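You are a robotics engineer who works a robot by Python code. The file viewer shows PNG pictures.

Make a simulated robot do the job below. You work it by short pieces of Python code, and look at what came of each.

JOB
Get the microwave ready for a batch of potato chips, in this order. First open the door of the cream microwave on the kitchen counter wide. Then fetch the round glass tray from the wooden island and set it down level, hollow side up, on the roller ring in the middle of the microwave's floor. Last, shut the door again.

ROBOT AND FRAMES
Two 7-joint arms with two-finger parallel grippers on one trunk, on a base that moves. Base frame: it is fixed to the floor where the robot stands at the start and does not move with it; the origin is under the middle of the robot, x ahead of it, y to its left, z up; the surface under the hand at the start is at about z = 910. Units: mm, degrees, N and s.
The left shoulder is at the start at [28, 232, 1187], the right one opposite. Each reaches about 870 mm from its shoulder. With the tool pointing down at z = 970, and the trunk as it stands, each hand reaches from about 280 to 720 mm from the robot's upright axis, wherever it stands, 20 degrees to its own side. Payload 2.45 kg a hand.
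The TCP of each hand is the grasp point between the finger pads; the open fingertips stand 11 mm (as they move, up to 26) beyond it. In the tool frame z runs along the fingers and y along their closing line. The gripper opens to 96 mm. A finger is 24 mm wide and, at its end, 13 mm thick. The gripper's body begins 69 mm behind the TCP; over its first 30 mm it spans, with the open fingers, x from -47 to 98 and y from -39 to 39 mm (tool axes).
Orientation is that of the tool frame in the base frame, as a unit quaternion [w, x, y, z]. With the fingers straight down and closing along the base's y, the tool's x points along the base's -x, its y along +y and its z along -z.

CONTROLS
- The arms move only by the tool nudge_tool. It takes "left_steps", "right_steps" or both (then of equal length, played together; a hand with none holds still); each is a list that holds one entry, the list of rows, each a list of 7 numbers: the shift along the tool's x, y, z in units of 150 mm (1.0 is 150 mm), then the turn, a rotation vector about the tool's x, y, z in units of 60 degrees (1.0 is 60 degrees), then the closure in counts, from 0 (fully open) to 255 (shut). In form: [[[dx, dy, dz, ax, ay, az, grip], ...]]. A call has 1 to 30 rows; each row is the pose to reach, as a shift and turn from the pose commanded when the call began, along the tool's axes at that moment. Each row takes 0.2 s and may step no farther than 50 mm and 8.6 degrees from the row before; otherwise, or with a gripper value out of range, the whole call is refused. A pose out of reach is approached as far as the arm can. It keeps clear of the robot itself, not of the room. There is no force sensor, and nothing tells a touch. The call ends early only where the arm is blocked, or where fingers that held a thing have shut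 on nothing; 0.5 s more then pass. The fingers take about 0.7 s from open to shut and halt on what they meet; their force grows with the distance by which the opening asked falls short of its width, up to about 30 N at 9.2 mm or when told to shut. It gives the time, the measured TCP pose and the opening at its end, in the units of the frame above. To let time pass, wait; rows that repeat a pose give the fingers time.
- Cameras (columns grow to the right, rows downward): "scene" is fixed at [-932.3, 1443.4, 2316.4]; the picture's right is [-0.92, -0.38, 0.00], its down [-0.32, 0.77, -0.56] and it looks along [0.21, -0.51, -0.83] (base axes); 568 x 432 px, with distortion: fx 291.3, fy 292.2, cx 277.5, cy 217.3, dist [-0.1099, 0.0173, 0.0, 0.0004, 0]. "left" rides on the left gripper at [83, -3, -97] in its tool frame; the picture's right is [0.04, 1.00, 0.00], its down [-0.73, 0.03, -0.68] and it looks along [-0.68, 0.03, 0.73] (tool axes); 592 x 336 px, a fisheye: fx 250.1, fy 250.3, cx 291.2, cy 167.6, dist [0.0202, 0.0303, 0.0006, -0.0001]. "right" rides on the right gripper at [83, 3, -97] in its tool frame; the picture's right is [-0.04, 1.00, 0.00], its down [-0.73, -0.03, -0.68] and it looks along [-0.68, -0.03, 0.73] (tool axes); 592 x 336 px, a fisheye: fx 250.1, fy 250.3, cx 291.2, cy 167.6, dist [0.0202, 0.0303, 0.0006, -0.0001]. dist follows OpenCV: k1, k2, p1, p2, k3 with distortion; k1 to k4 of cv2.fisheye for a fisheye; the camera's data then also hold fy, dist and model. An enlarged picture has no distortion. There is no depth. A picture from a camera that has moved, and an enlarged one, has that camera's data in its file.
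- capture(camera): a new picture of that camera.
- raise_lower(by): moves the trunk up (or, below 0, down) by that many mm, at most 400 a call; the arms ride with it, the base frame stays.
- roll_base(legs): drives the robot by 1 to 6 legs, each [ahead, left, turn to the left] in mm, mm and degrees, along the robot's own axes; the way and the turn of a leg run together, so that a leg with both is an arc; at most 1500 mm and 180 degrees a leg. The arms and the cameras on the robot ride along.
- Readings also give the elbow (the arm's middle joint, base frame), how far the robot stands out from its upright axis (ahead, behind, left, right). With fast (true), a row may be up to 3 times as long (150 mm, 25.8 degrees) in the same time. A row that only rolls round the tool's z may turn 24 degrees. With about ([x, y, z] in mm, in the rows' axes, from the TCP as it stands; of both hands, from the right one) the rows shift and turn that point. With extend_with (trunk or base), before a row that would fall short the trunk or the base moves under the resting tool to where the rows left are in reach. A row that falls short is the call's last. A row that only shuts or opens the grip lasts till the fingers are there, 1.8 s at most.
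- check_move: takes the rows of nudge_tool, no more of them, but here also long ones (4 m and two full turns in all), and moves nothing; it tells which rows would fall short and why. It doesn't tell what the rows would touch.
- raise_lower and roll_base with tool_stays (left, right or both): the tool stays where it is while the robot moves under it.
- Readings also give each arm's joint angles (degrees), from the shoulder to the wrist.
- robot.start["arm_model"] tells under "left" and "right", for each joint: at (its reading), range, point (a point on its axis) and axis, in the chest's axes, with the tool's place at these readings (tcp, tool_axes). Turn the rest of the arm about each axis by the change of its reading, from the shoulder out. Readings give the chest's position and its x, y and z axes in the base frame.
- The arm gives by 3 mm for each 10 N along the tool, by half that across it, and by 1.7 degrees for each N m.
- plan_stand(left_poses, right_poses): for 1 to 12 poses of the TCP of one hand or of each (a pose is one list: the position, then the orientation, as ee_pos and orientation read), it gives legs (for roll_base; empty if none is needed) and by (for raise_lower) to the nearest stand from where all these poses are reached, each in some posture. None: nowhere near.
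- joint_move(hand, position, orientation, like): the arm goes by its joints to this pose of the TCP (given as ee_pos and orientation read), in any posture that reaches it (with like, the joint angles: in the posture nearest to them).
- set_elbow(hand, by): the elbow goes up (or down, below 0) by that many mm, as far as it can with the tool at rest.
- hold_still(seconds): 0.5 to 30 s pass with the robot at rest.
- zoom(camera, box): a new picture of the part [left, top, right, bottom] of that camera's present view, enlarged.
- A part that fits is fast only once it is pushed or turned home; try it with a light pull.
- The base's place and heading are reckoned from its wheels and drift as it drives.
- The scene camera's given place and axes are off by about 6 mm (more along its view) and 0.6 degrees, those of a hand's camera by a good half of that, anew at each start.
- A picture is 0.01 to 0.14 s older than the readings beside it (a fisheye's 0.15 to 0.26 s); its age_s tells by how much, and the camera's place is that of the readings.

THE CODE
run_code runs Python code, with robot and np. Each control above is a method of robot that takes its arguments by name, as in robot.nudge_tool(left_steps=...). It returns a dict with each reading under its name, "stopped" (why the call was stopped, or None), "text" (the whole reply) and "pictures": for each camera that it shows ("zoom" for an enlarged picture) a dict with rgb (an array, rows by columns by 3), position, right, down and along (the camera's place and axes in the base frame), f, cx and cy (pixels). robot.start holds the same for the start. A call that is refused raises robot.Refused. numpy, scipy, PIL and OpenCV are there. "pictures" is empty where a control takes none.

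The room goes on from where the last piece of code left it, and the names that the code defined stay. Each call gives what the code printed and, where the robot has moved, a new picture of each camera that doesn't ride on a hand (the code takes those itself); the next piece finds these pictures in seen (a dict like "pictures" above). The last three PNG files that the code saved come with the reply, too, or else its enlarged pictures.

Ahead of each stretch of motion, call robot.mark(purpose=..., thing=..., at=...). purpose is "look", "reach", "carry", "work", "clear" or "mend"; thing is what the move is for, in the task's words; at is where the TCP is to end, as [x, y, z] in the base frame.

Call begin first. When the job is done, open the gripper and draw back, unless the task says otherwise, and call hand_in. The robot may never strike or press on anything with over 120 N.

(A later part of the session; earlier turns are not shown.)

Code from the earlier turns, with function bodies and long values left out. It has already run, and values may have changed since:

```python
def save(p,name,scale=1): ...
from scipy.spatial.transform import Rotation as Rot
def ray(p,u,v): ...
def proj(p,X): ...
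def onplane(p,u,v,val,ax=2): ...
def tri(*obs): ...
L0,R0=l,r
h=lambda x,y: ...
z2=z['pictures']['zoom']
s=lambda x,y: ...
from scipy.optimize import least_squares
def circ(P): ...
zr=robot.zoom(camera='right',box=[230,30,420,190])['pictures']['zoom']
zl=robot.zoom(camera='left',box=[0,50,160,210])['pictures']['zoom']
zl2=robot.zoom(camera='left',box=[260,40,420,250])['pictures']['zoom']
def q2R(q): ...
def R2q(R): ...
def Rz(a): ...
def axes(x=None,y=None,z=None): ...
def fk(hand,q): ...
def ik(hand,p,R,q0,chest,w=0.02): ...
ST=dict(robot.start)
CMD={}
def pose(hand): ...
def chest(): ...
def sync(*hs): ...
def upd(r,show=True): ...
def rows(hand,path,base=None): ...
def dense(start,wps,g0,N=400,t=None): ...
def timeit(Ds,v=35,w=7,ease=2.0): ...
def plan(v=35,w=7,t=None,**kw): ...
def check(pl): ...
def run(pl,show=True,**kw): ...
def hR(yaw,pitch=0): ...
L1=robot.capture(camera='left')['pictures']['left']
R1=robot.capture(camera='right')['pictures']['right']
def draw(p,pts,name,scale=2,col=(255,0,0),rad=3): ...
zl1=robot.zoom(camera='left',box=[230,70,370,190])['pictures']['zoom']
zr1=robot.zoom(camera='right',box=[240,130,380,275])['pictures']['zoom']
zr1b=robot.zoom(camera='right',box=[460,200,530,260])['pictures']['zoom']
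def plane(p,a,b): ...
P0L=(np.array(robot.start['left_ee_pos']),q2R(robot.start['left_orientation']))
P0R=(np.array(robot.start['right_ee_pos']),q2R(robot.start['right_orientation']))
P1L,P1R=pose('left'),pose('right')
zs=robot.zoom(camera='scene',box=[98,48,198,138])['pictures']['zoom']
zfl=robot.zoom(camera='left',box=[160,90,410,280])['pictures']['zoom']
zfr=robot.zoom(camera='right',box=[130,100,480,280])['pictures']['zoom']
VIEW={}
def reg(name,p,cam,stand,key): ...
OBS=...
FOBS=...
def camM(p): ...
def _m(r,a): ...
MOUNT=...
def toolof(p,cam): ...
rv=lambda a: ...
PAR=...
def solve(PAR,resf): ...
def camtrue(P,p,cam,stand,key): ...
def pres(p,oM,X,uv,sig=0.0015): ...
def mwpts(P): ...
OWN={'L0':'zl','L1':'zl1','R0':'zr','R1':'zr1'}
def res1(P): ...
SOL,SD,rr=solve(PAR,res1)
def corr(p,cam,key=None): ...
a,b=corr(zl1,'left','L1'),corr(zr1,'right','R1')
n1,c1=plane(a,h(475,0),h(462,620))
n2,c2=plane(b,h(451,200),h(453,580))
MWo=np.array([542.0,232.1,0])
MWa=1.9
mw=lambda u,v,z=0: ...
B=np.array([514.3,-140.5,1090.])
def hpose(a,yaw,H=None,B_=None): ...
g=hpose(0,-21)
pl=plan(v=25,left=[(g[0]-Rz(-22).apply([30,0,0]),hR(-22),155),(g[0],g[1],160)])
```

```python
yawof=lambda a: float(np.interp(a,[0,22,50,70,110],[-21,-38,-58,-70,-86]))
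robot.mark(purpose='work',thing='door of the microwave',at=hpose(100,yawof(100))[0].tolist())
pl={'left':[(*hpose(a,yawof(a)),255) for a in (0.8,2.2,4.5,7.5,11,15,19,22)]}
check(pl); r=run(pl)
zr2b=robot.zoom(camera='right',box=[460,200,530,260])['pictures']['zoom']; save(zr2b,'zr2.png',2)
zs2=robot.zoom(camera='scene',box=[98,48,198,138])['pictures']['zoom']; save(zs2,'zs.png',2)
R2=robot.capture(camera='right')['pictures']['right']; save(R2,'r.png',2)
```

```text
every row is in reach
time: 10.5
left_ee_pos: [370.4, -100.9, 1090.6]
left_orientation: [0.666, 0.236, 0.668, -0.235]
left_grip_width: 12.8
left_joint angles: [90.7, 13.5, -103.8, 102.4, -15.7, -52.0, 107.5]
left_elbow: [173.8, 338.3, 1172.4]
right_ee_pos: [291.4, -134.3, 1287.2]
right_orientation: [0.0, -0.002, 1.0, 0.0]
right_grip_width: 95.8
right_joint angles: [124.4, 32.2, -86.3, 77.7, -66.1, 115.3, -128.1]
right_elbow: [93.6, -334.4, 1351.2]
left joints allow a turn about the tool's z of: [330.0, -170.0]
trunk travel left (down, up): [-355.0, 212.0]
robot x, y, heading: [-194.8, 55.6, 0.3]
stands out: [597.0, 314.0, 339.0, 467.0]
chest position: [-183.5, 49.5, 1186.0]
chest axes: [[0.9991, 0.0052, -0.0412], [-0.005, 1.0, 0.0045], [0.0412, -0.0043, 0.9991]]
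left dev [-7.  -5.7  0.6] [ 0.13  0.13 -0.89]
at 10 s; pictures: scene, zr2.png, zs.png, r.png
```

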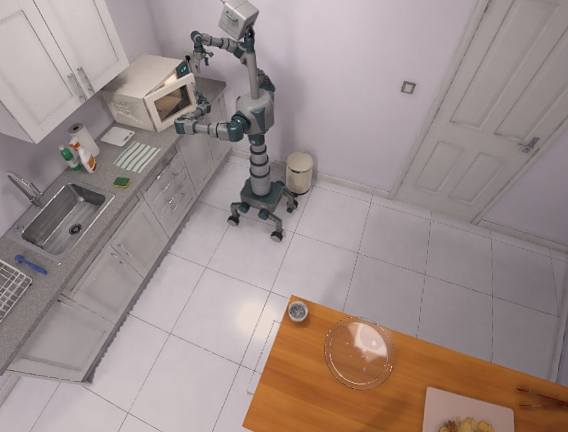

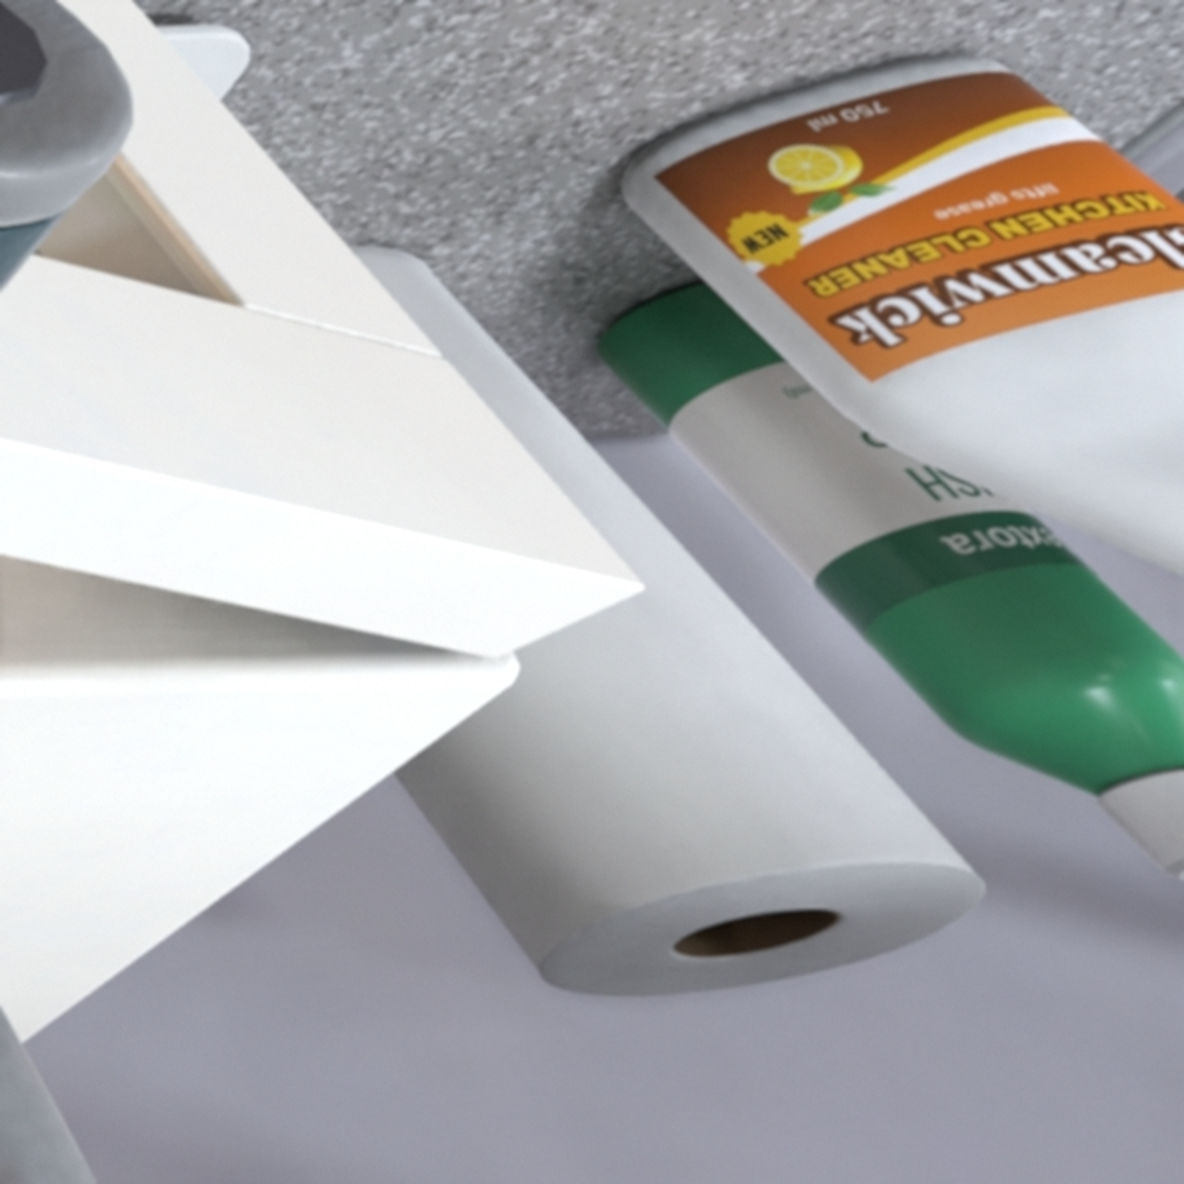

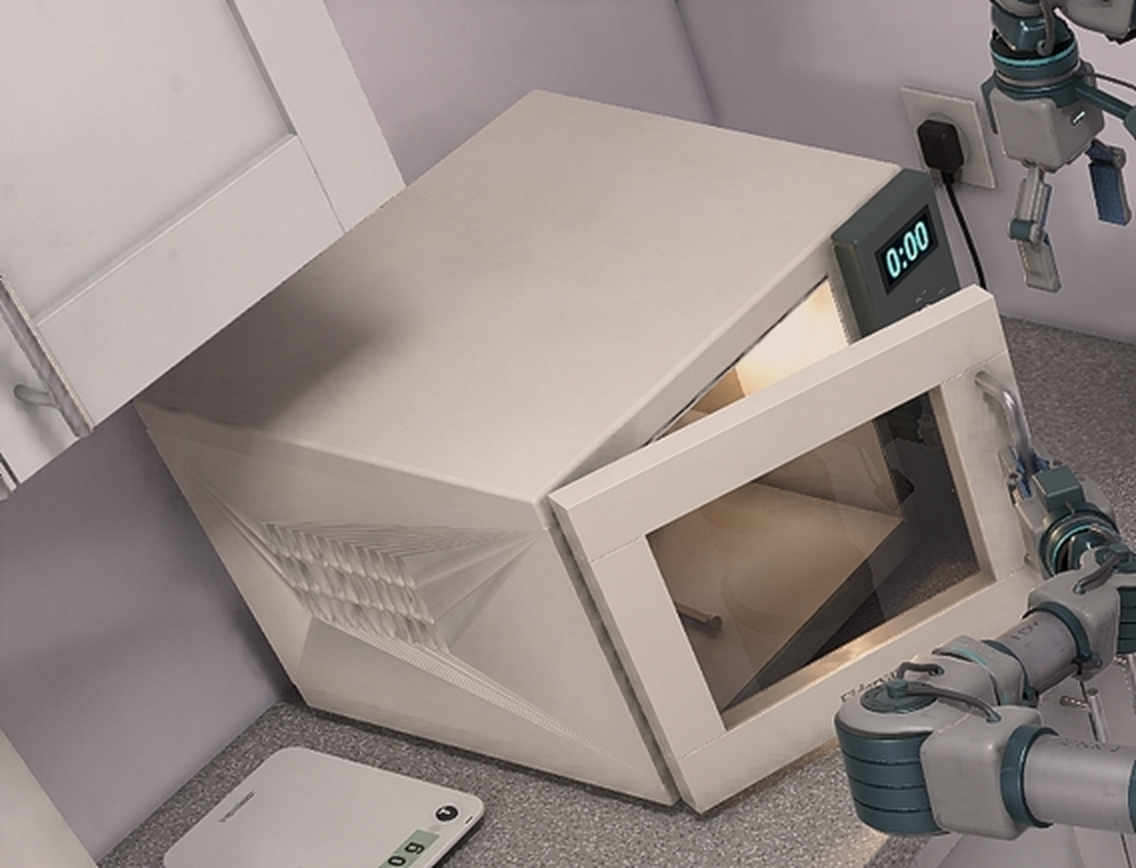

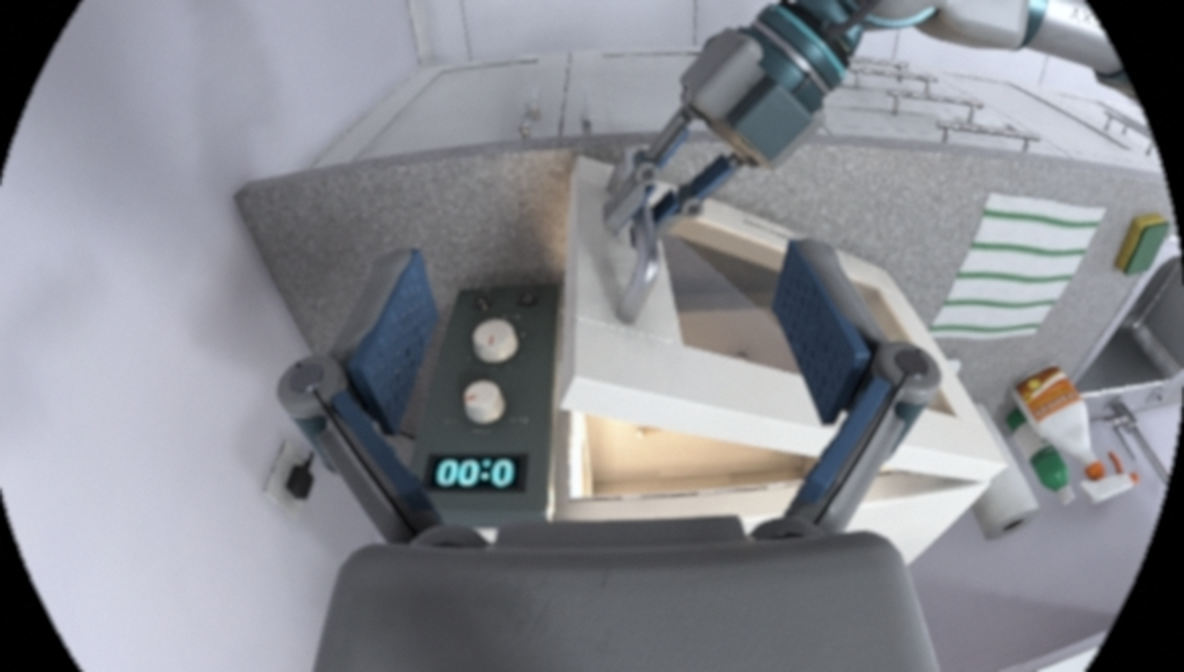

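```python
cs=corr(zs,'scene')
A0=[onplane(cs,*h(*p),1213) for p in ((567,510),(854,241))]; A1=[onplane(cs,*h(*p),1213) for p in ((567,509),(993,295))]
ang=lambda d:np.degrees(np.arctan2(d[1],d[0]))
da=ang(A1[1]-A1[0])-ang(A0[1]-A0[0]); print(A0,A1,da)
H=mw(2,-2)
p,R=pose('left'); barnow=p+R.apply([0,0,2]); bar0=np.array([510,-141.6,1091])+Rz(-21).apply([2,0,0])
print('radii',np.linalg.norm((bar0-H)[:2]),np.linalg.norm((barnow-H)[:2]),np.linalg.norm((B-H)[:2]),'cmd',np.linalg.norm((CMD['left'][0]+R.apply([0,0,2])-H)[:2]))
a_now=ang(B-H)-ang(CMD['left'][0]+R.apply([0,0,2])-H); print(a_now)
```

```text
[array([ 540.225,  232.329, 1213.   ]), array([ 557.218, -174.93 , 1213.   ])] [array([ 541.032,  231.282, 1213.   ]), array([ 402.955, -148.402, 1213.   ])] -22.37389541813768
radii 373.8731781097472 374.2459688437065 371.8605875240376 cmd 365.9558201779082
22.23134300884199
at 10 s; pictures: none, as the robot has not moved
```

```python
B=H+(B-H)*[372.7/371.86,372.7/371.86,1]
pl={'left':[(*hpose(a,yawof(a)),255) for a in (24,27.5,32,37,42,47,52,57,62,67,72,77,81.5,85.5,88.5,90)]}
check(pl); r=run(pl)
zs3=robot.zoom(camera='scene',box=[110,50,230,160])['pictures']['zoom']; save(zs3,'zs.png',2)
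R3=robot.capture(camera='right')['pictures']['right']; save(R3,'r.png',2)
L3=robot.capture(camera='left')['pictures']['left']; save(L3,'l.png',2)
```

```text
every row is in reach
time: 14.5
left_ee_pos: [168.3, 263.7, 1091.5]
left_orientation: [0.55, 0.446, 0.547, -0.447]
left_grip_width: 12.8
left_joint angles: [-7.1, 69.3, 3.7, 126.2, -26.6, 46.4, 99.4]
left_elbow: [-156.6, 612.1, 1064.9]
right_ee_pos: [293.0, -130.6, 1289.3]
right_orientation: [-0.001, -0.002, 1.0, 0.0]
right_grip_width: 95.8
right_joint angles: [124.3, 32.5, -86.3, 77.5, -66.2, 115.3, -128.6]
right_elbow: [94.6, -334.8, 1351.9]
left joints allow a turn about the tool's z of: [310.0, -100.0]
trunk travel left (down, up): [-355.0, 212.0]
robot x, y, heading: [-194.8, 55.6, 0.3]
stands out: [540.0, 312.0, 635.0, 461.0]
chest position: [-184.4, 55.7, 1186.9]
chest axes: [[0.9992, 0.0051, -0.0405], [-0.0052, 1.0, -0.0013], [0.0405, 0.0015, 0.9992]]
left dev [-3.8  1.7  1.5] [-0.22 -0.14 -0.29]
at 15 s; pictures: scene, zs.png, r.png, l.png
```

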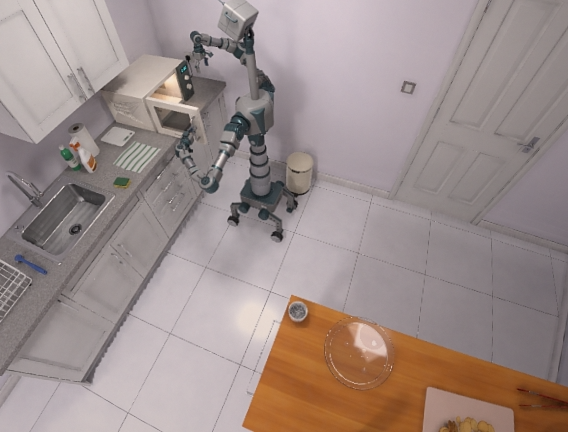

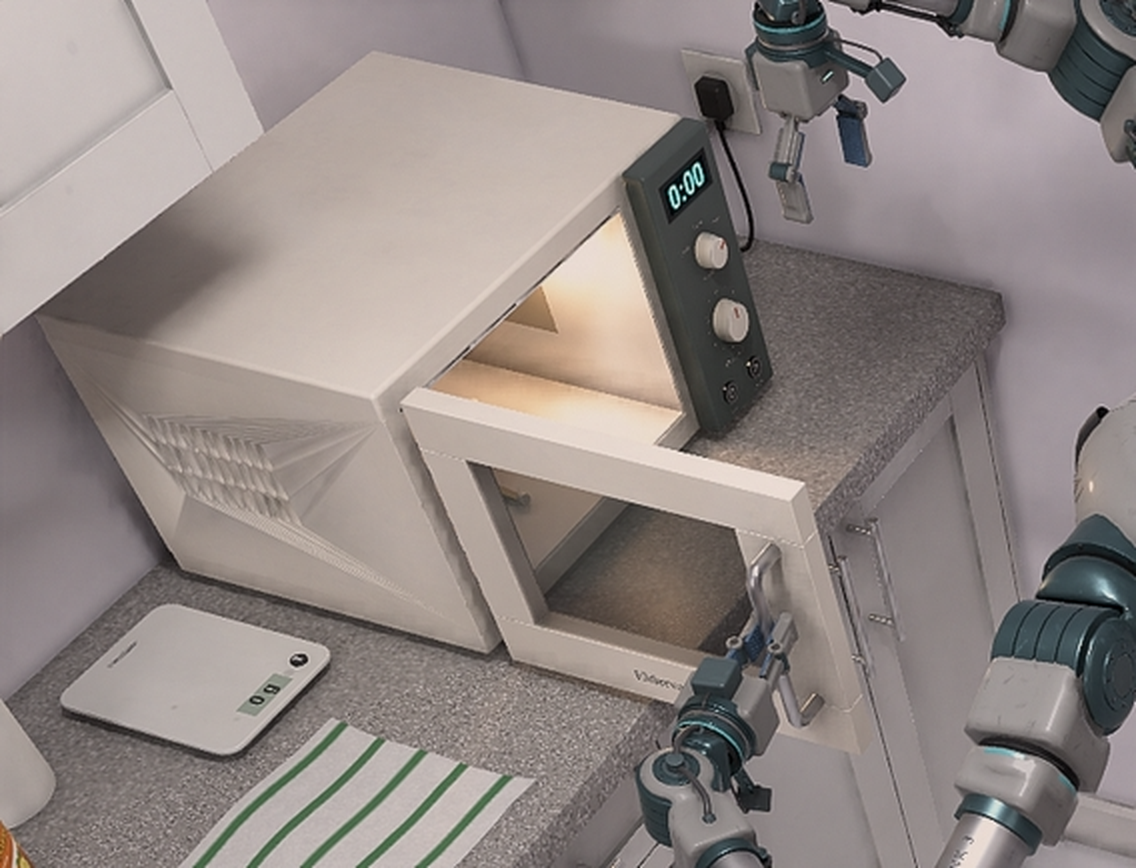

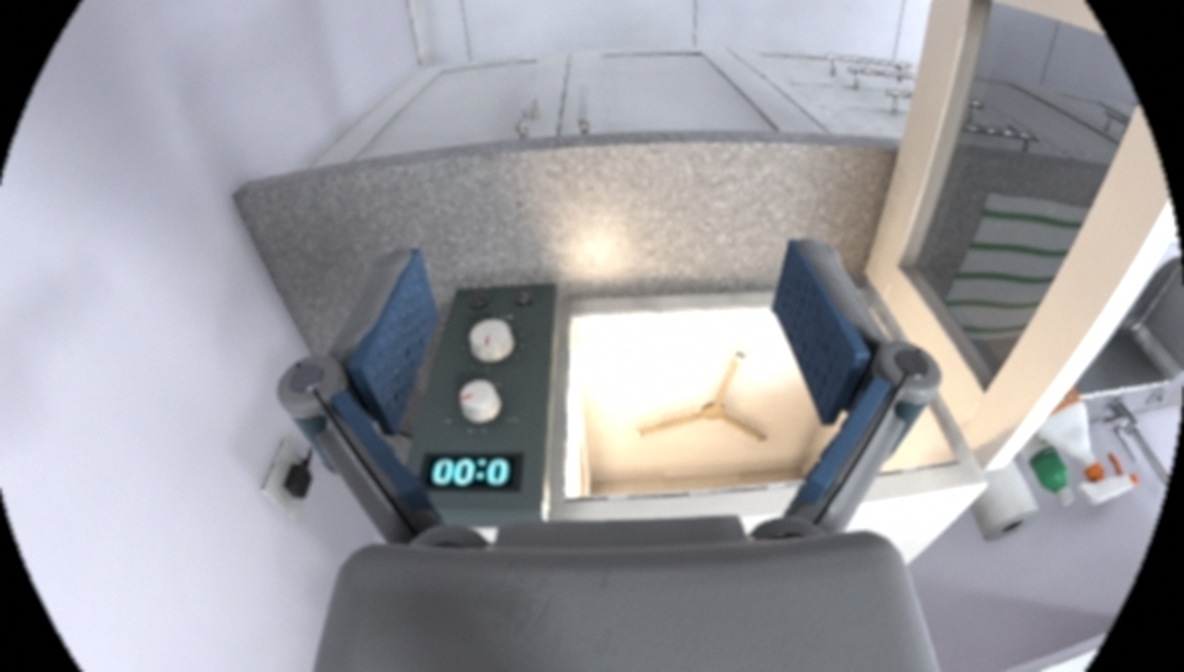

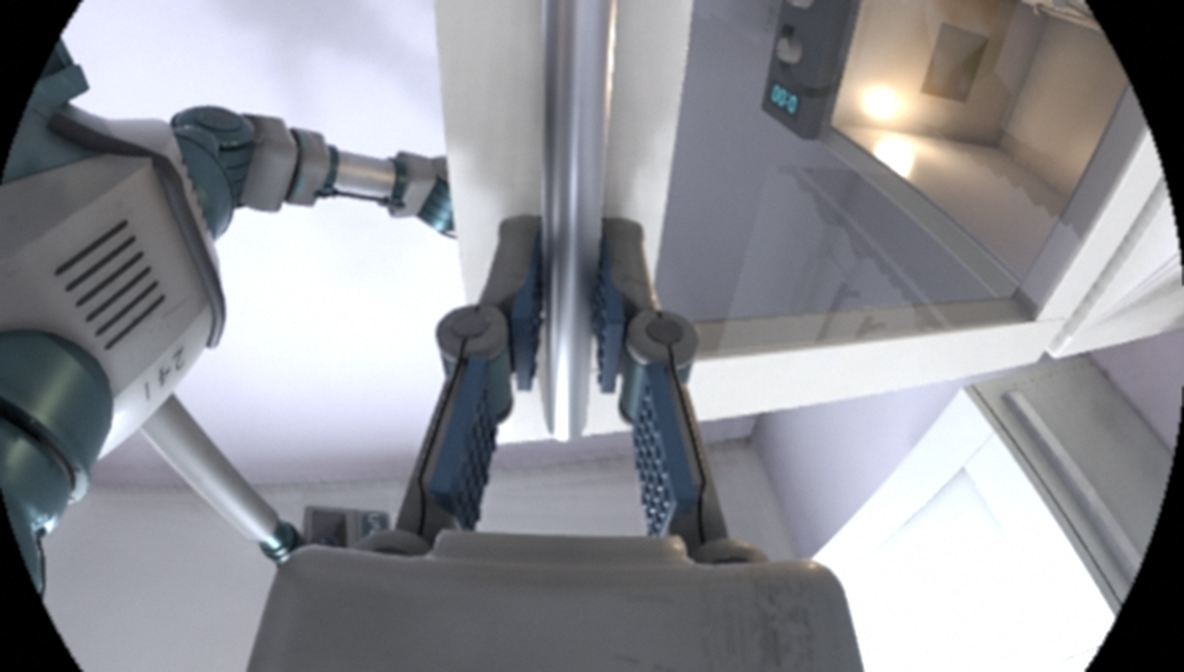

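```python
zr3=robot.zoom(camera='right',box=[270,135,440,260])['pictures']['zoom']; save(zr3,'zr.png',2)
zr3b=robot.zoom(camera='right',box=[420,125,510,255])['pictures']['zoom']; save(zr3b,'zr2.png',2)
zl3=robot.zoom(camera='left',box=[470,0,560,60])['pictures']['zoom']; save(zl3,'zl.png',2)
print({k:v for k,v in zl3.items() if k!='rgb'})
```

```text
{'position': array([ 145.5,  358.3, 1008.5]), 'right': array([ 0.978,  0.204, -0.04 ]), 'down': array([-0.111,  0.673,  0.731]), 'along': array([ 0.176, -0.711,  0.681]), 'f': 369.9, 'cx': -201.3, 'cy': 793.0, 'age_s': 0.217}
at 15 s; pictures: zr.png, zr2.png, zl.png
```

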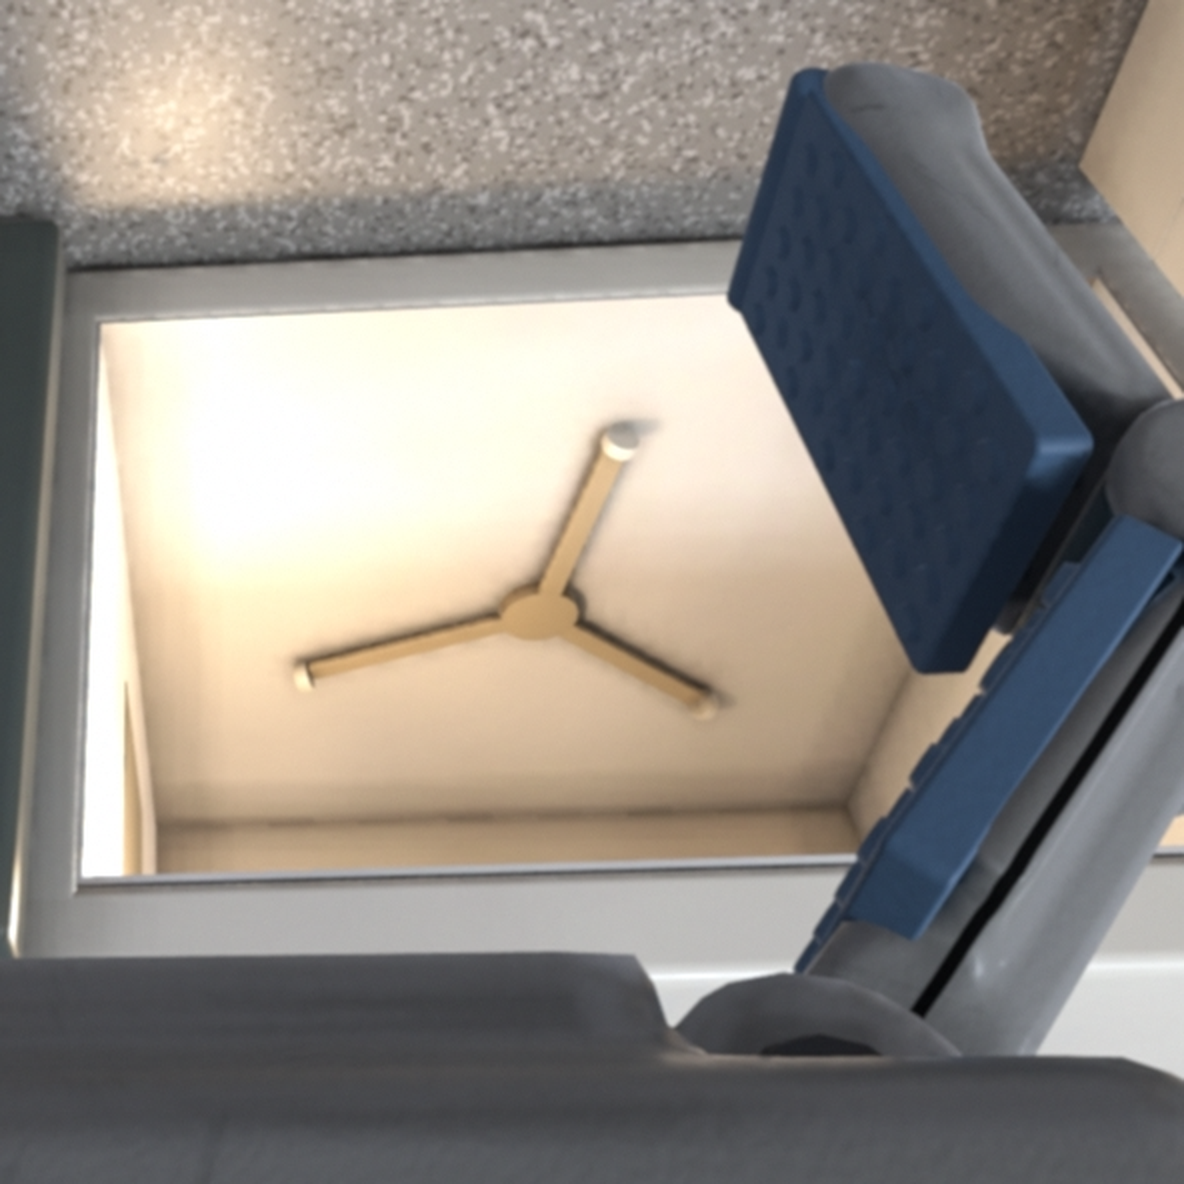

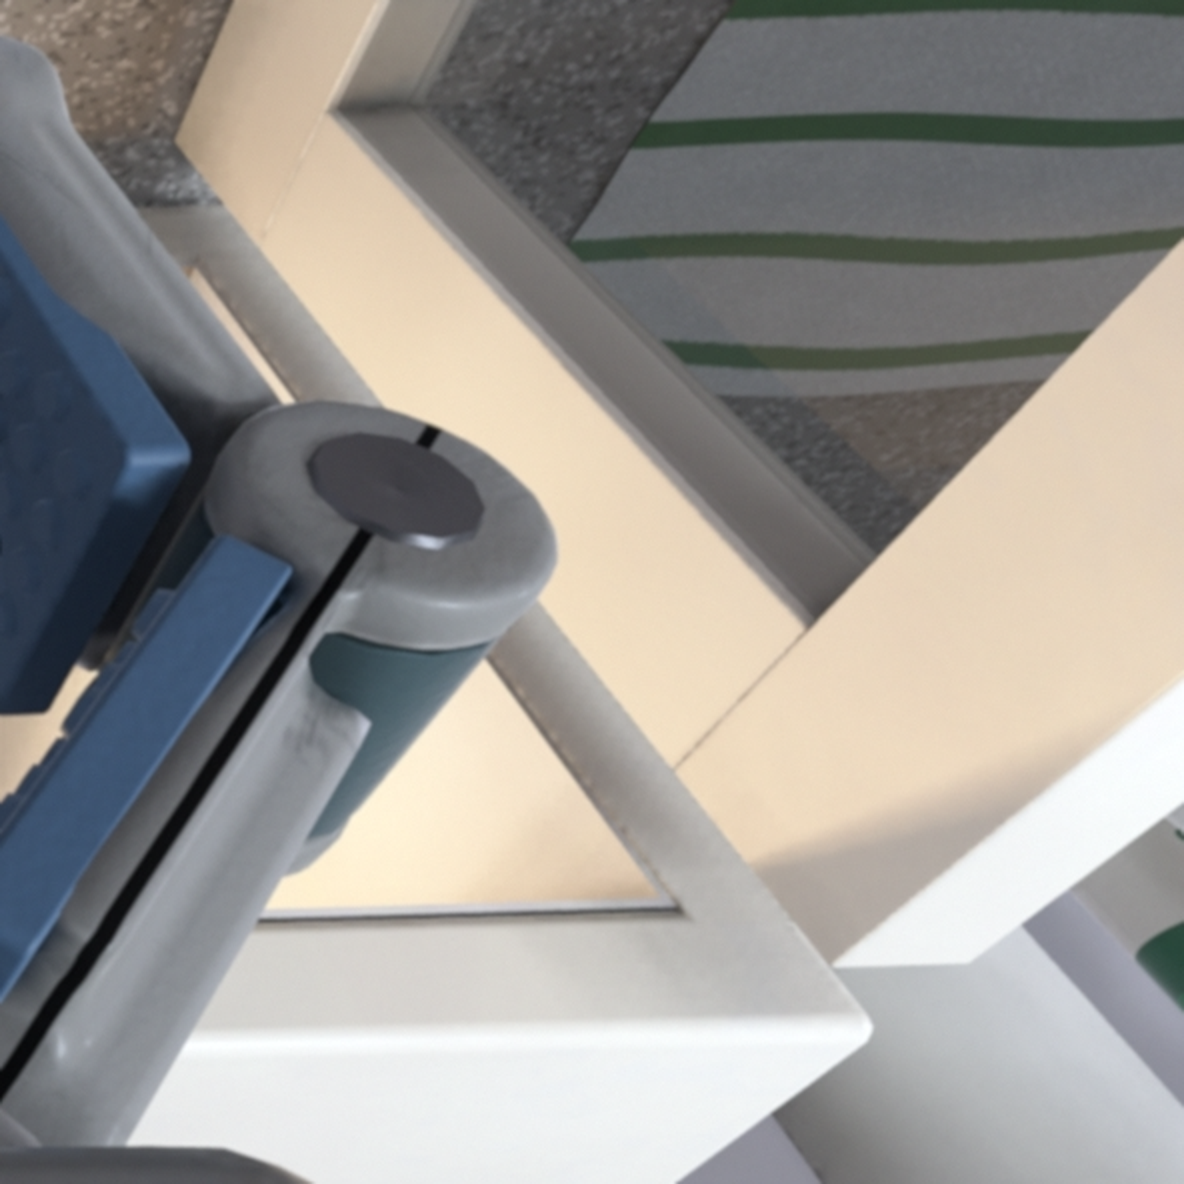

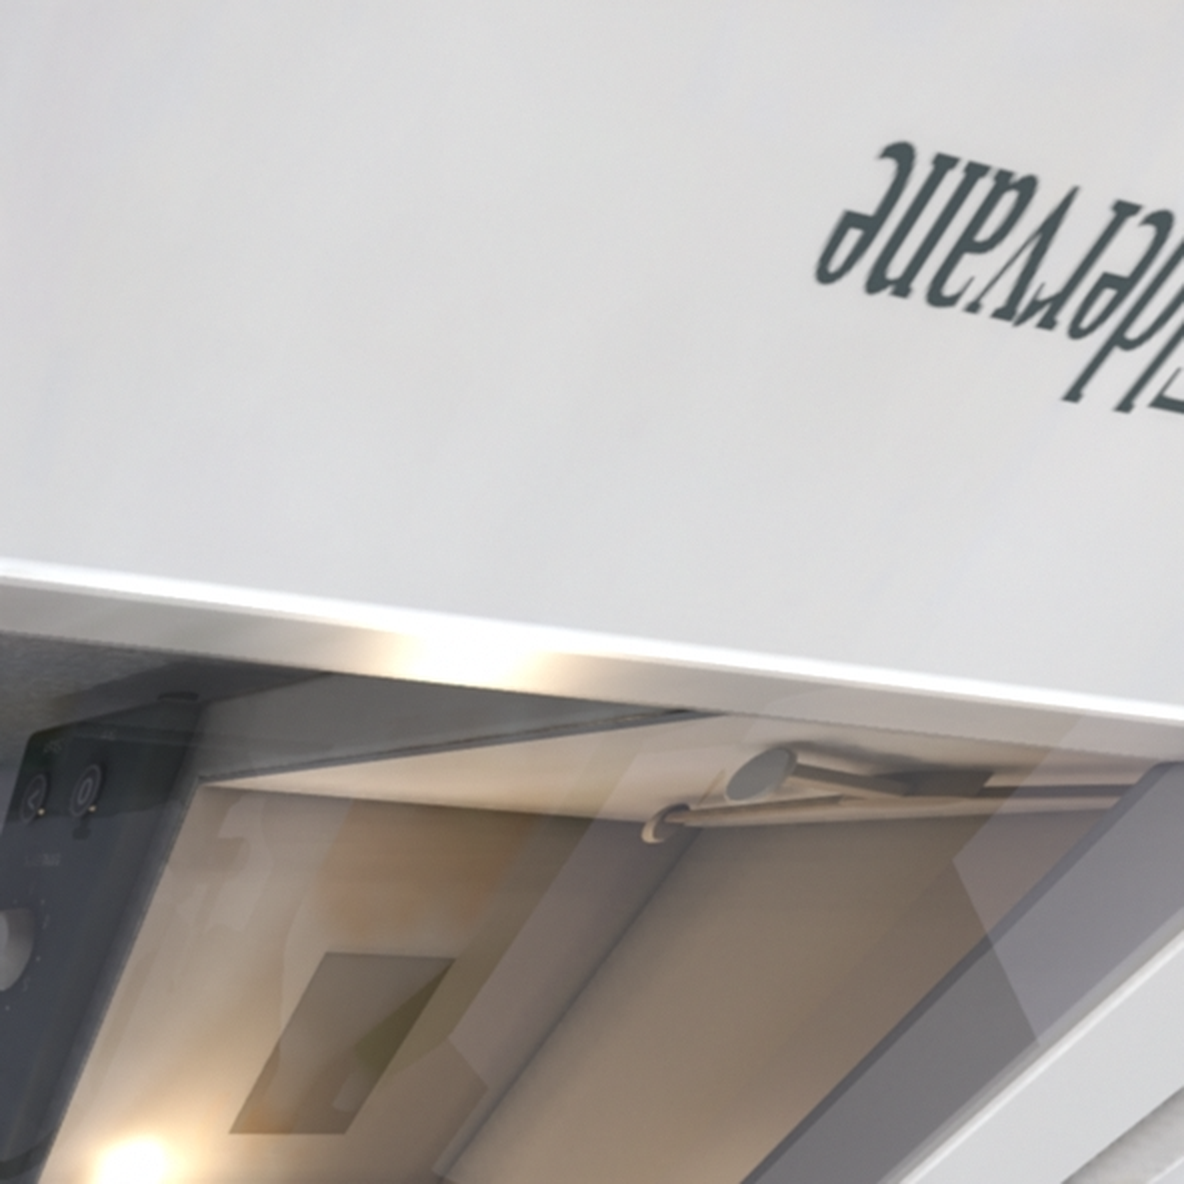

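```python
a,b,c,d=corr(zr3,'right'),corr(zl3,'left'),corr(zs3,'scene'),corr(zr3b,'right')
tomw=lambda X:Rz(-MWa).apply(np.array(X)-MWo).round(1)
def onu(p,uv,u):
    o,dd=ray(p,*h(*uv)); n=Rz(MWa).apply([1,0,0]); return o+dd*((mw(u,0)-o)@n)/(dd@n)
X=tri((a,*h(101,323)),(b,*h(202,784)),(c,*h(683,411))); print('floor front right',X,tomw(X[0]))
X=tri((a,*h(620,442)),(b,*h(760,773)),(c,*h(523,499))); print('front roller',X,tomw(X[0]))
X=tri((a,*h(304,677)),(b,*h(665,823))); print('right roller',X,tomw(X[0]))
X=tri((a,*h(157,826)),(b,*h(700,828))); print('back right',X,tomw(X[0]))
print('opening',tomw(onu(a,(101,323),27)),tomw(onu(a,(81,877),27)),tomw(onu(d,(194,268),27)),tomw(onu(d,(672,903),27)))
for zf in (958,961,964):
    rs=[onplane(a,*h(*p),zf+7) for p in ((620,442),(304,677),(703,706))]
    print(zf,'rollers',[tomw(x) for x in rs],circ([tomw(x) for x in rs])[0],'hub',tomw(onplane(a,*h(539,615),zf+7)),'back',tomw(onplane(a,*h(157,826),zf)),tomw(onplane(a,*h(848,805),zf)))
print('door inner',tomw(onplane(d,*h(834,965),1213)),tomw(onplane(d,*h(1184,678),1213)))
zt=robot.zoom(camera='scene',box=[318,312,400,392])['pictures']['zoom']; save(zt,'zt.png',2.6)
```

```text
floor front right (array([ 587.7, -159.8,  952.7]), [2.2, 4.4, 3.8]) [  32.7 -393.2  952.7]
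front roller (array([648.2,  46.5, 960.6]), [1.3, 3.1, 2.5]) [ 100.  -189.   960.6]
right roller (array([804.8, -72.4, 959.1]), [2.0, 2.0]) [ 252.6 -313.   959.1]
back right (array([ 948.2, -145.7,  951.2]), [1.7, 1.7]) [ 393.5 -391.1  951.2]
opening [  27.  -392.6  955.9] [  27.  -393.1 1182.6] [ 27.  -28.6 957.4] [  27.   -27.3 1184.1]
958 rollers [array([  93.8, -191.6,  965. ]), array([ 241.6, -314.9,  965. ]), array([ 275.8, -125.4,  965. ])] [ 203.608 -210.207  111.373] hub [ 201.8 -211.   965. ] back [ 379.4 -391.3  958. ] [379.6 -29.6 958. ]
961 rollers [array([  90.7, -192.7,  968. ]), array([ 237.5, -315.2,  968. ]), array([ 271.5, -127. ,  968. ])] [ 199.764 -211.211  110.624] hub [ 197.9 -212.   968. ] back [ 374.3 -391.   961. ] [374.6 -31.8 961. ]
964 rollers [array([  87.7, -193.9,  971. ]), array([ 233.3, -315.5,  971. ]), array([ 267.1, -128.6,  971. ])] [ 195.96  -212.241  109.803] hub [ 194.1 -213.   971. ] back [ 369.3 -390.8  964. ] [369.5 -34.1 964. ]
door inner [   1.1  -28.5 1213. ] [ -92.7  -29.3 1213. ]
at 15 s; pictures: zt.png
```

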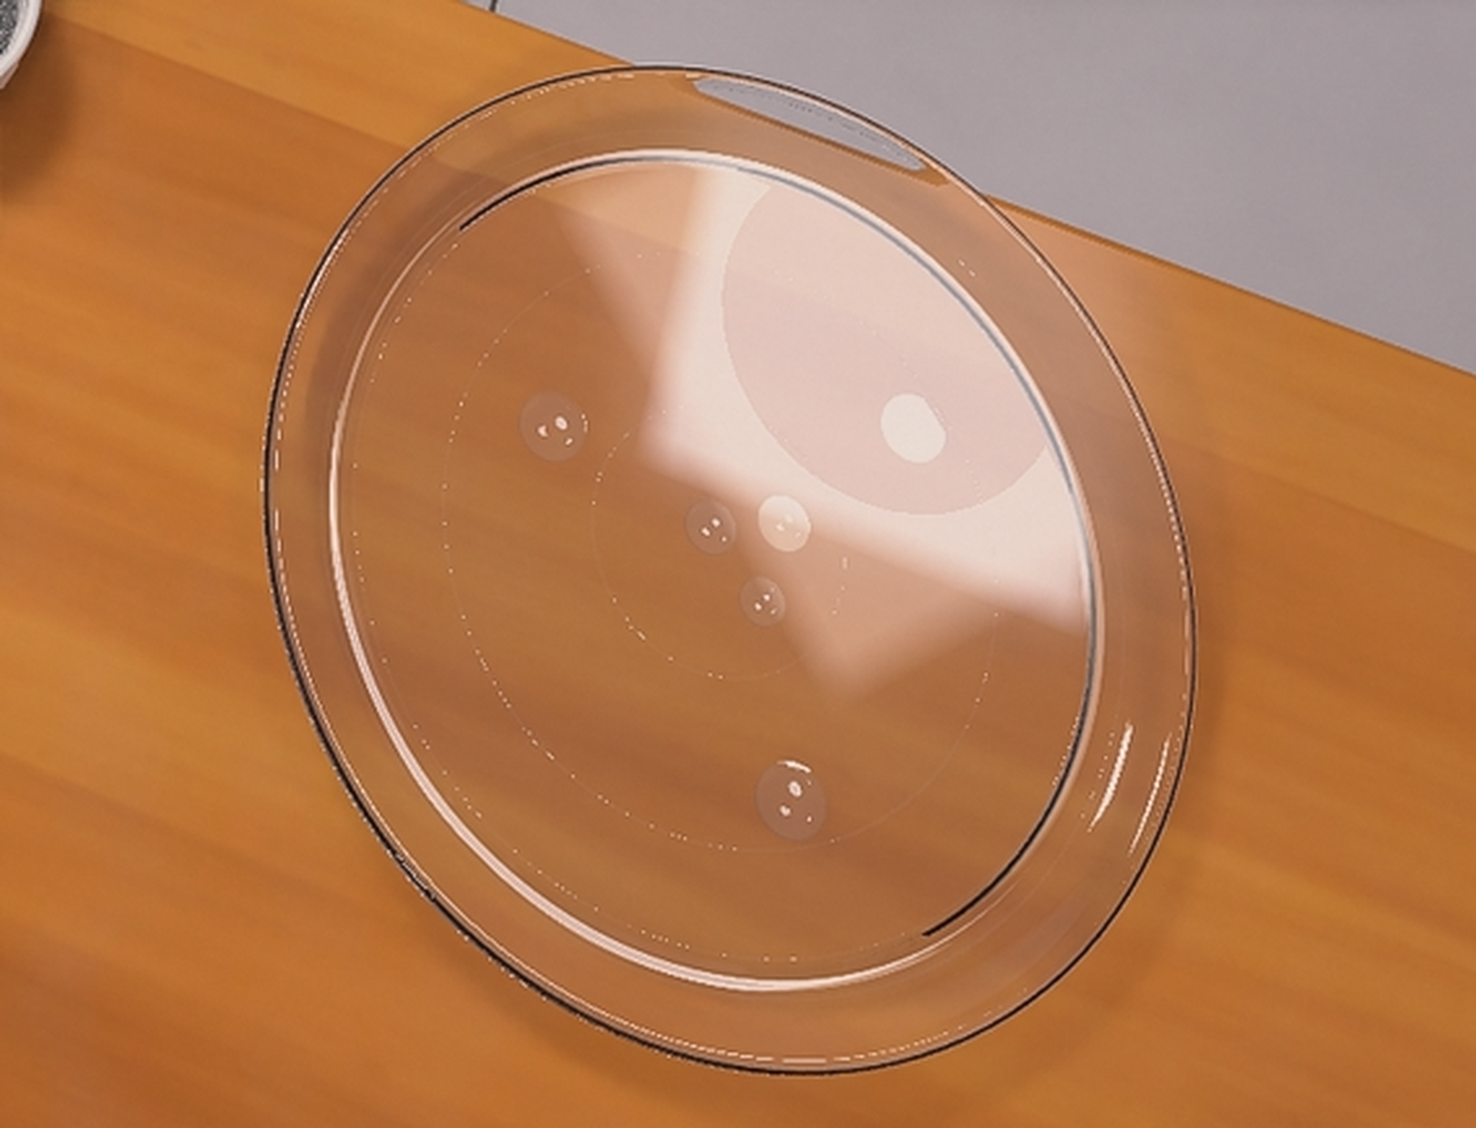

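```python
pl={'left':[(*hpose(a,yawof(a)),255) for a in (91.5,93.5,95.5,97)]}
r=run(pl)
```

```text
time: 15.7
left_ee_pos: [175.0, 311.1, 1090.7]
left_orientation: [0.537, 0.461, 0.535, -0.462]
left_grip_width: 12.8
left_joint angles: [-7.8, 68.9, 7.9, 117.6, -23.8, 58.9, 97.9]
left_elbow: [-162.6, 610.4, 1062.8]
right_ee_pos: [292.8, -130.6, 1289.3]
right_orientation: [-0.001, -0.002, 1.0, -0.001]
right_grip_width: 95.8
right_joint angles: [124.2, 32.5, -86.3, 77.6, -66.3, 115.2, -128.7]
right_elbow: [94.6, -334.8, 1351.9]
left joints allow a turn about the tool's z of: [310.0, -150.0]
trunk travel left (down, up): [-355.0, 212.0]
robot x, y, heading: [-194.8, 55.6, 0.3]
stands out: [540.0, 312.0, 632.0, 461.0]
chest position: [-184.7, 56.0, 1187.3]
chest axes: [[0.9992, 0.0051, -0.04], [-0.0051, 1.0, -0.0015], [0.04, 0.0017, 0.9992]]
left dev [-3.6  4.1  0.7] [-0.17 -0.07 -0.66]
at 16 s; pictures: scene
```

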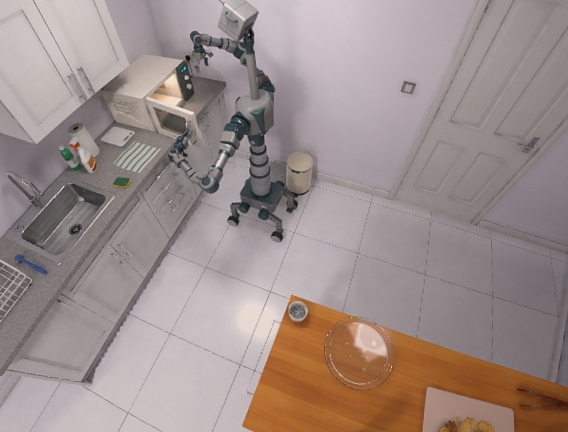

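```python
p,R=pose('left'); BAR_OPEN=p+R.apply([0,0,2]); pc,Rc=CMD['left']
end=pc+Rc.apply([0,0,-95])
robot.mark(purpose='clear',thing='door of the microwave',at=end.tolist())
pm=(p+pc)/2
pl={'left':[(pm,Rc,200),(pm,Rc,150),(pm+Rc.apply([0,0,-6]),Rc,130),(pm+Rc.apply([0,0,-25]),Rc,120),(pm+Rc.apply([0,0,-55]),Rc,120),(pm+Rc.apply([0,0,-82]),Rc,120),(end,Rc,120)]}
check(pl); r=run(pl)
zs4=robot.zoom(camera='scene',box=[110,50,230,160])['pictures']['zoom']; save(zs4,'zs.png',2)
ct=corr(zt,'scene'); t26=lambda x,y:((x+.5)/2.6-.5,(y+.5)/2.6-.5)
RIM=[(655,65),(450,127),(330,250),(263,490),(300,700),(400,860),(600,1025),(820,1076),(1050,990),(1160,820),(1197,640),(1150,420),(990,198),(850,108)]
for zz in (900,930,960): print(zz,circ([onplane(ct,*t26(*p),zz) for p in RIM]),onplane(ct,*t26(460,0),zz-20),onplane(ct,*t26(1476,376),zz-20))
Rg=axes(z=Rz(92).apply([1,0,0]),y=[0,0,1])
print(robot.plan_stand(right_poses=[[-1190,950,940,*R2q(Rg)]]))
```

```text
every row is in reach
time: 18.4
left_ee_pos: [162.3, 399.7, 1092.4]
left_orientation: [0.536, 0.458, 0.54, -0.459]
left_grip_width: 50.5
left_joint angles: [-20.4, 67.0, 25.9, 107.4, -22.1, 74.9, 97.8]
left_elbow: [-191.3, 608.9, 1065.8]
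right_ee_pos: [294.3, -129.6, 1288.6]
right_orientation: [-0.001, -0.002, 1.0, -0.001]
right_grip_width: 95.8
right_joint angles: [124.3, 32.7, -86.3, 77.7, -66.3, 115.3, -128.6]
right_elbow: [92.7, -336.0, 1349.8]
left joints allow a turn about the tool's z of: [310.0, -90.0]
trunk travel left (down, up): [-355.0, 212.0]
robot x, y, heading: [-194.8, 55.6, 0.3]
stands out: [541.0, 312.0, 630.0, 461.0]
chest position: [-182.1, 56.5, 1187.6]
chest axes: [[0.9991, 0.0051, -0.0413], [-0.0051, 1.0, -0.0016], [0.0413, 0.0019, 0.9991]]
left dev [-1.2 -1.1  2.4] [ 0.15  0.3  -0.08]
900 (array([-1193.715,  1107.039,   161.9  ]), np.float64(2.01103578347724)) [-1057.89   956.12   880.  ] [-1437.668   943.815   880.   ]
930 (array([-1188.189,  1114.207,   158.479]), np.float64(1.968533134754864)) [-1055.272   966.333   910.   ] [-1427.134   954.285   910.   ]
960 (array([-1182.663,  1121.375,   155.057]), np.float64(1.926030485998723)) [-1052.653   976.547   940.   ] [-1416.601   964.755   940.   ]
{'stopped': None, 'text': 'legs: [[-675.0, 600.0, 0.0]]\nby: 0.0', 'legs': [[-675.0, 600.0, 0.0]], 'by': 0.0, 'pictures': {}}
at 18 s; pictures: scene, zs.png
```

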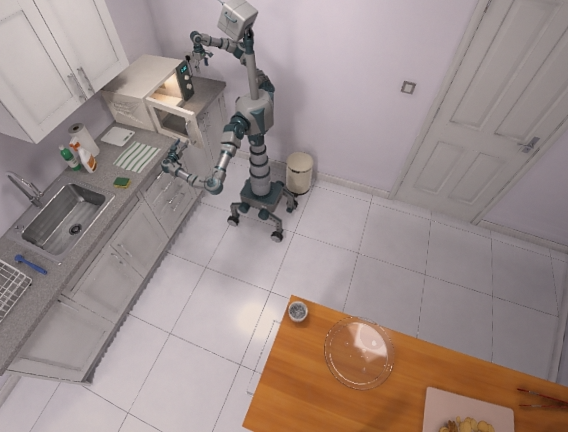

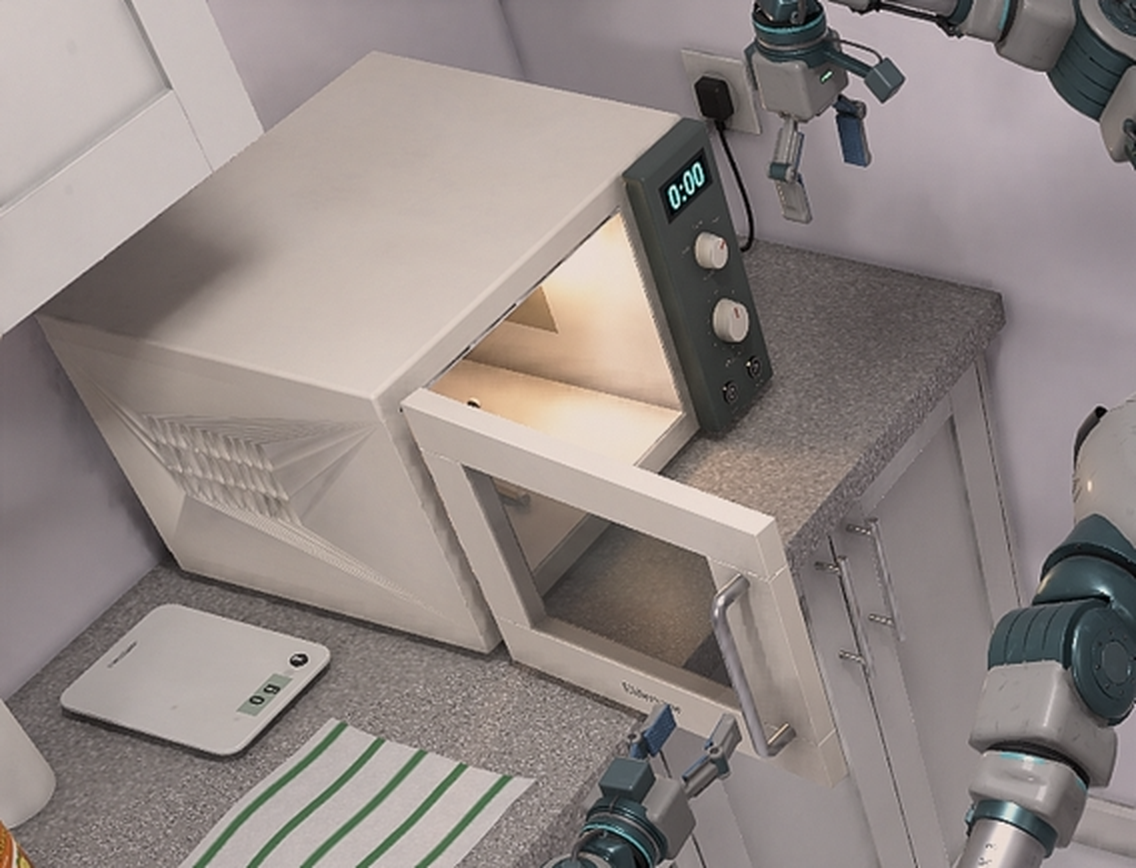

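```python
def gR(yaw,pitch,side,roll=0):
    # side=+1: camera on the left of the fingers' direction
    return Rz(yaw)*Rot.from_euler('y',pitch,degrees=True)*Rot.from_euler('x',roll,degrees=True)*axes(x=[0,side,0],z=[1,0,0])
sync(); ch=chest(); base=np.array([*ST['robot x, y, heading'][:2],0])
for side in (1,-1):
    q=np.array(ST['right_joint angles']); print('side',side)
    P,R,G=dense(CMD['right'],[(base+[560,-100,960],gR(0,10,side),0),(base+[690,-100,930],gR(0,8,side),0)],0,N=12)
    for i in range(12):
        q,e,J=ik('right',P[i],R[i],q,ch); print(q.round(),round(e,1),(J[3]-base).round(),(J[5]-base).round())
```

```text
side 1
[ 124.   32.  -87.   77.  -67.  115. -129.] 0.0 [ 290. -386. 1351.] [ 489. -185. 1495.]
[ 119.   42.  -85.   95.  -71.   97. -109.] 0.0 [ 273. -437. 1318.] [ 450. -201. 1439.]
[114.  50. -85. 112. -84.  80. -88.] 0.0 [ 256. -472. 1284.] [ 406. -206. 1372.]
[ 107.   54.  -86.  125. -106.   70.  -62.] 0.0 [ 249. -489. 1250.] [ 369. -199. 1301.]
[  97.   53.  -87.  133. -133.   70.  -38.] 0.0 [ 259. -487. 1210.] [ 342. -181. 1231.]
[  87.   50.  -88.  135. -156.   76.  -20.] 0.0 [ 275. -472. 1167.] [ 329. -158. 1168.]
[ 130.   18. -147.  133. -164.   71.   43.] 5.4 [ 306. -321. 1372.] [ 326. -130. 1118.]
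[ 123.   12. -147.  128. -164.   81.   52.] 9.4 [ 334. -285. 1338.] [ 331. -107. 1075.]
[ 116.    9. -147.  122. -164.   86.   56.] 12.5 [ 351. -264. 1306.] [ 341.  -90. 1039.]
[ 112.    7. -147.  116. -164.   88.   57.] 16.5 [ 360. -253. 1279.] [ 356.  -79. 1012.]
[ 108.    6. -147.  105. -164.   82.   56.] 21.6 [ 366. -248. 1256.] [403. -73. 993.]
[ 102.    4. -147.   84. -164.   67.   51.] 24.7 [ 371. -237. 1223.] [491. -72. 979.]
side -1
[ 124.   32.  -87.   77.  -67.  115. -129.] 0.0 [ 290. -386. 1351.] [ 489. -185. 1495.]
[ 122.   34.  -89.   93.  -78.  108. -134.] 0.0 [ 291. -395. 1340.] [ 449. -136. 1438.]
[ 120.   34.  -93.  108.  -92.  102. -137.] 0.0 [ 296. -397. 1330.] [ 406. -101. 1372.]
[ 118.   33.  -99.  119. -109.   98. -139.] 0.0 [ 303. -394. 1319.] [ 368.  -83. 1301.]
[ 116.   32. -107.  127. -126.   95. -139.] 0.0 [ 314. -386. 1305.] [ 342.  -77. 1231.]
[ 113.   29. -116.  130. -143.   94. -140.] 0.0 [ 326. -375. 1288.] [ 329.  -80. 1168.]
[ 110.   27. -124.  129. -157.   93. -140.] 0.0 [ 336. -363. 1271.] [ 325.  -86. 1113.]
[ 114.   18. -138.  126. -164.   90. -129.] 0.0 [ 346. -316. 1293.] [ 330.  -92. 1068.]
[ 116.    8. -147.  122. -164.   88. -121.] 6.4 [ 353. -263. 1301.] [ 341.  -89. 1035.]
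[ 112.    7. -147.  116. -164.   88. -123.] 16.2 [ 361. -253. 1278.] [ 356.  -79. 1012.]
[ 108.    6. -147.  105. -164.   81. -125.] 22.7 [ 366. -248. 1257.] [403. -73. 994.]
[ 102.    4. -147.   84. -164.   67. -129.] 24.8 [ 371. -237. 1223.] [491. -72. 979.]
at 18 s; pictures: none, as the robot has not moved
```

```python
def leg_to(x,y,th,frm=None):
    x0,y0,t0=frm or ST['robot x, y, heading']; d=Rz(-t0).apply([x-x0,y-y0,0]); a=th-t0; ar=np.radians(a)
    k=1 if abs(a)<1e-3 else (ar/2)/np.sin(ar/2)
    v=Rz(-a/2).apply(d)*k; return [float(v[0]),float(v[1]),float(a)]
def leg_end(leg,frm):
    x0,y0,t0=frm; a=leg[2]; ar=np.radians(a); k=1 if abs(a)<1e-3 else np.sin(ar/2)/(ar/2)
    d=Rz(t0+a/2).apply([leg[0],leg[1],0])*k; return [x0+d[0],y0+d[1],t0+a]
robot.mark(purpose='reach',thing='round glass tray',at=[-1183,956,930])
goal=(-1255,255,91.9); lg=np.array(leg_to(*goal))*0.33; exp=leg_end(lg,ST['robot x, y, heading'])
r=upd(robot.roll_base(legs=[lg.tolist()]),False); print(exp,ST['robot x, y, heading'],r['stopped'])
if not r['stopped'] and np.hypot(*(np.array(exp)-ST['robot x, y, heading'])[:2])<40:
    r=upd(robot.roll_base(legs=[leg_to(*goal)]))
sync()
R4=robot.capture(camera='right')['pictures']['right']; save(R4,'r.png',2)
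L4=robot.capture(camera='left')['pictures']['left']; save(L4,'l.png',2)
```

```text
[np.float64(-489.39238792709455), np.float64(314.74872839990365), np.float64(30.528000000000006)] [-483.4, 315.8, 31.1] None
time: 25.7
left_ee_pos: [-1622.0, 601.2, 1091.8]
left_orientation: [0.704, -0.063, 0.705, 0.066]
left_grip_width: 50.5
left_joint angles: [-20.4, 67.0, 25.8, 107.9, -22.4, 74.3, 97.8]
left_elbow: [-1818.8, 247.9, 1062.7]
right_ee_pos: [-1092.9, 746.8, 1289.5]
right_orientation: [0.0, 0.717, -0.697, 0.002]
right_grip_width: 95.8
right_joint angles: [124.1, 33.2, -86.3, 77.8, -66.4, 115.3, -129.0]
right_elbow: [-878.5, 554.1, 1348.1]
trunk travel left (down, up): [-355.0, 212.0]
robot x, y, heading: [-1269.0, 257.4, 91.5]
stands out: [540.0, 307.0, 634.0, 457.0]
chest position: [-1272.1, 264.7, 1186.6]
chest axes: [[-0.0285, 0.9988, -0.0403], [-0.9996, -0.0288, -0.0063], [-0.0075, 0.0401, 0.9992]]
cut short: leg 1
at 26 s; pictures: scene, r.png, l.png
```

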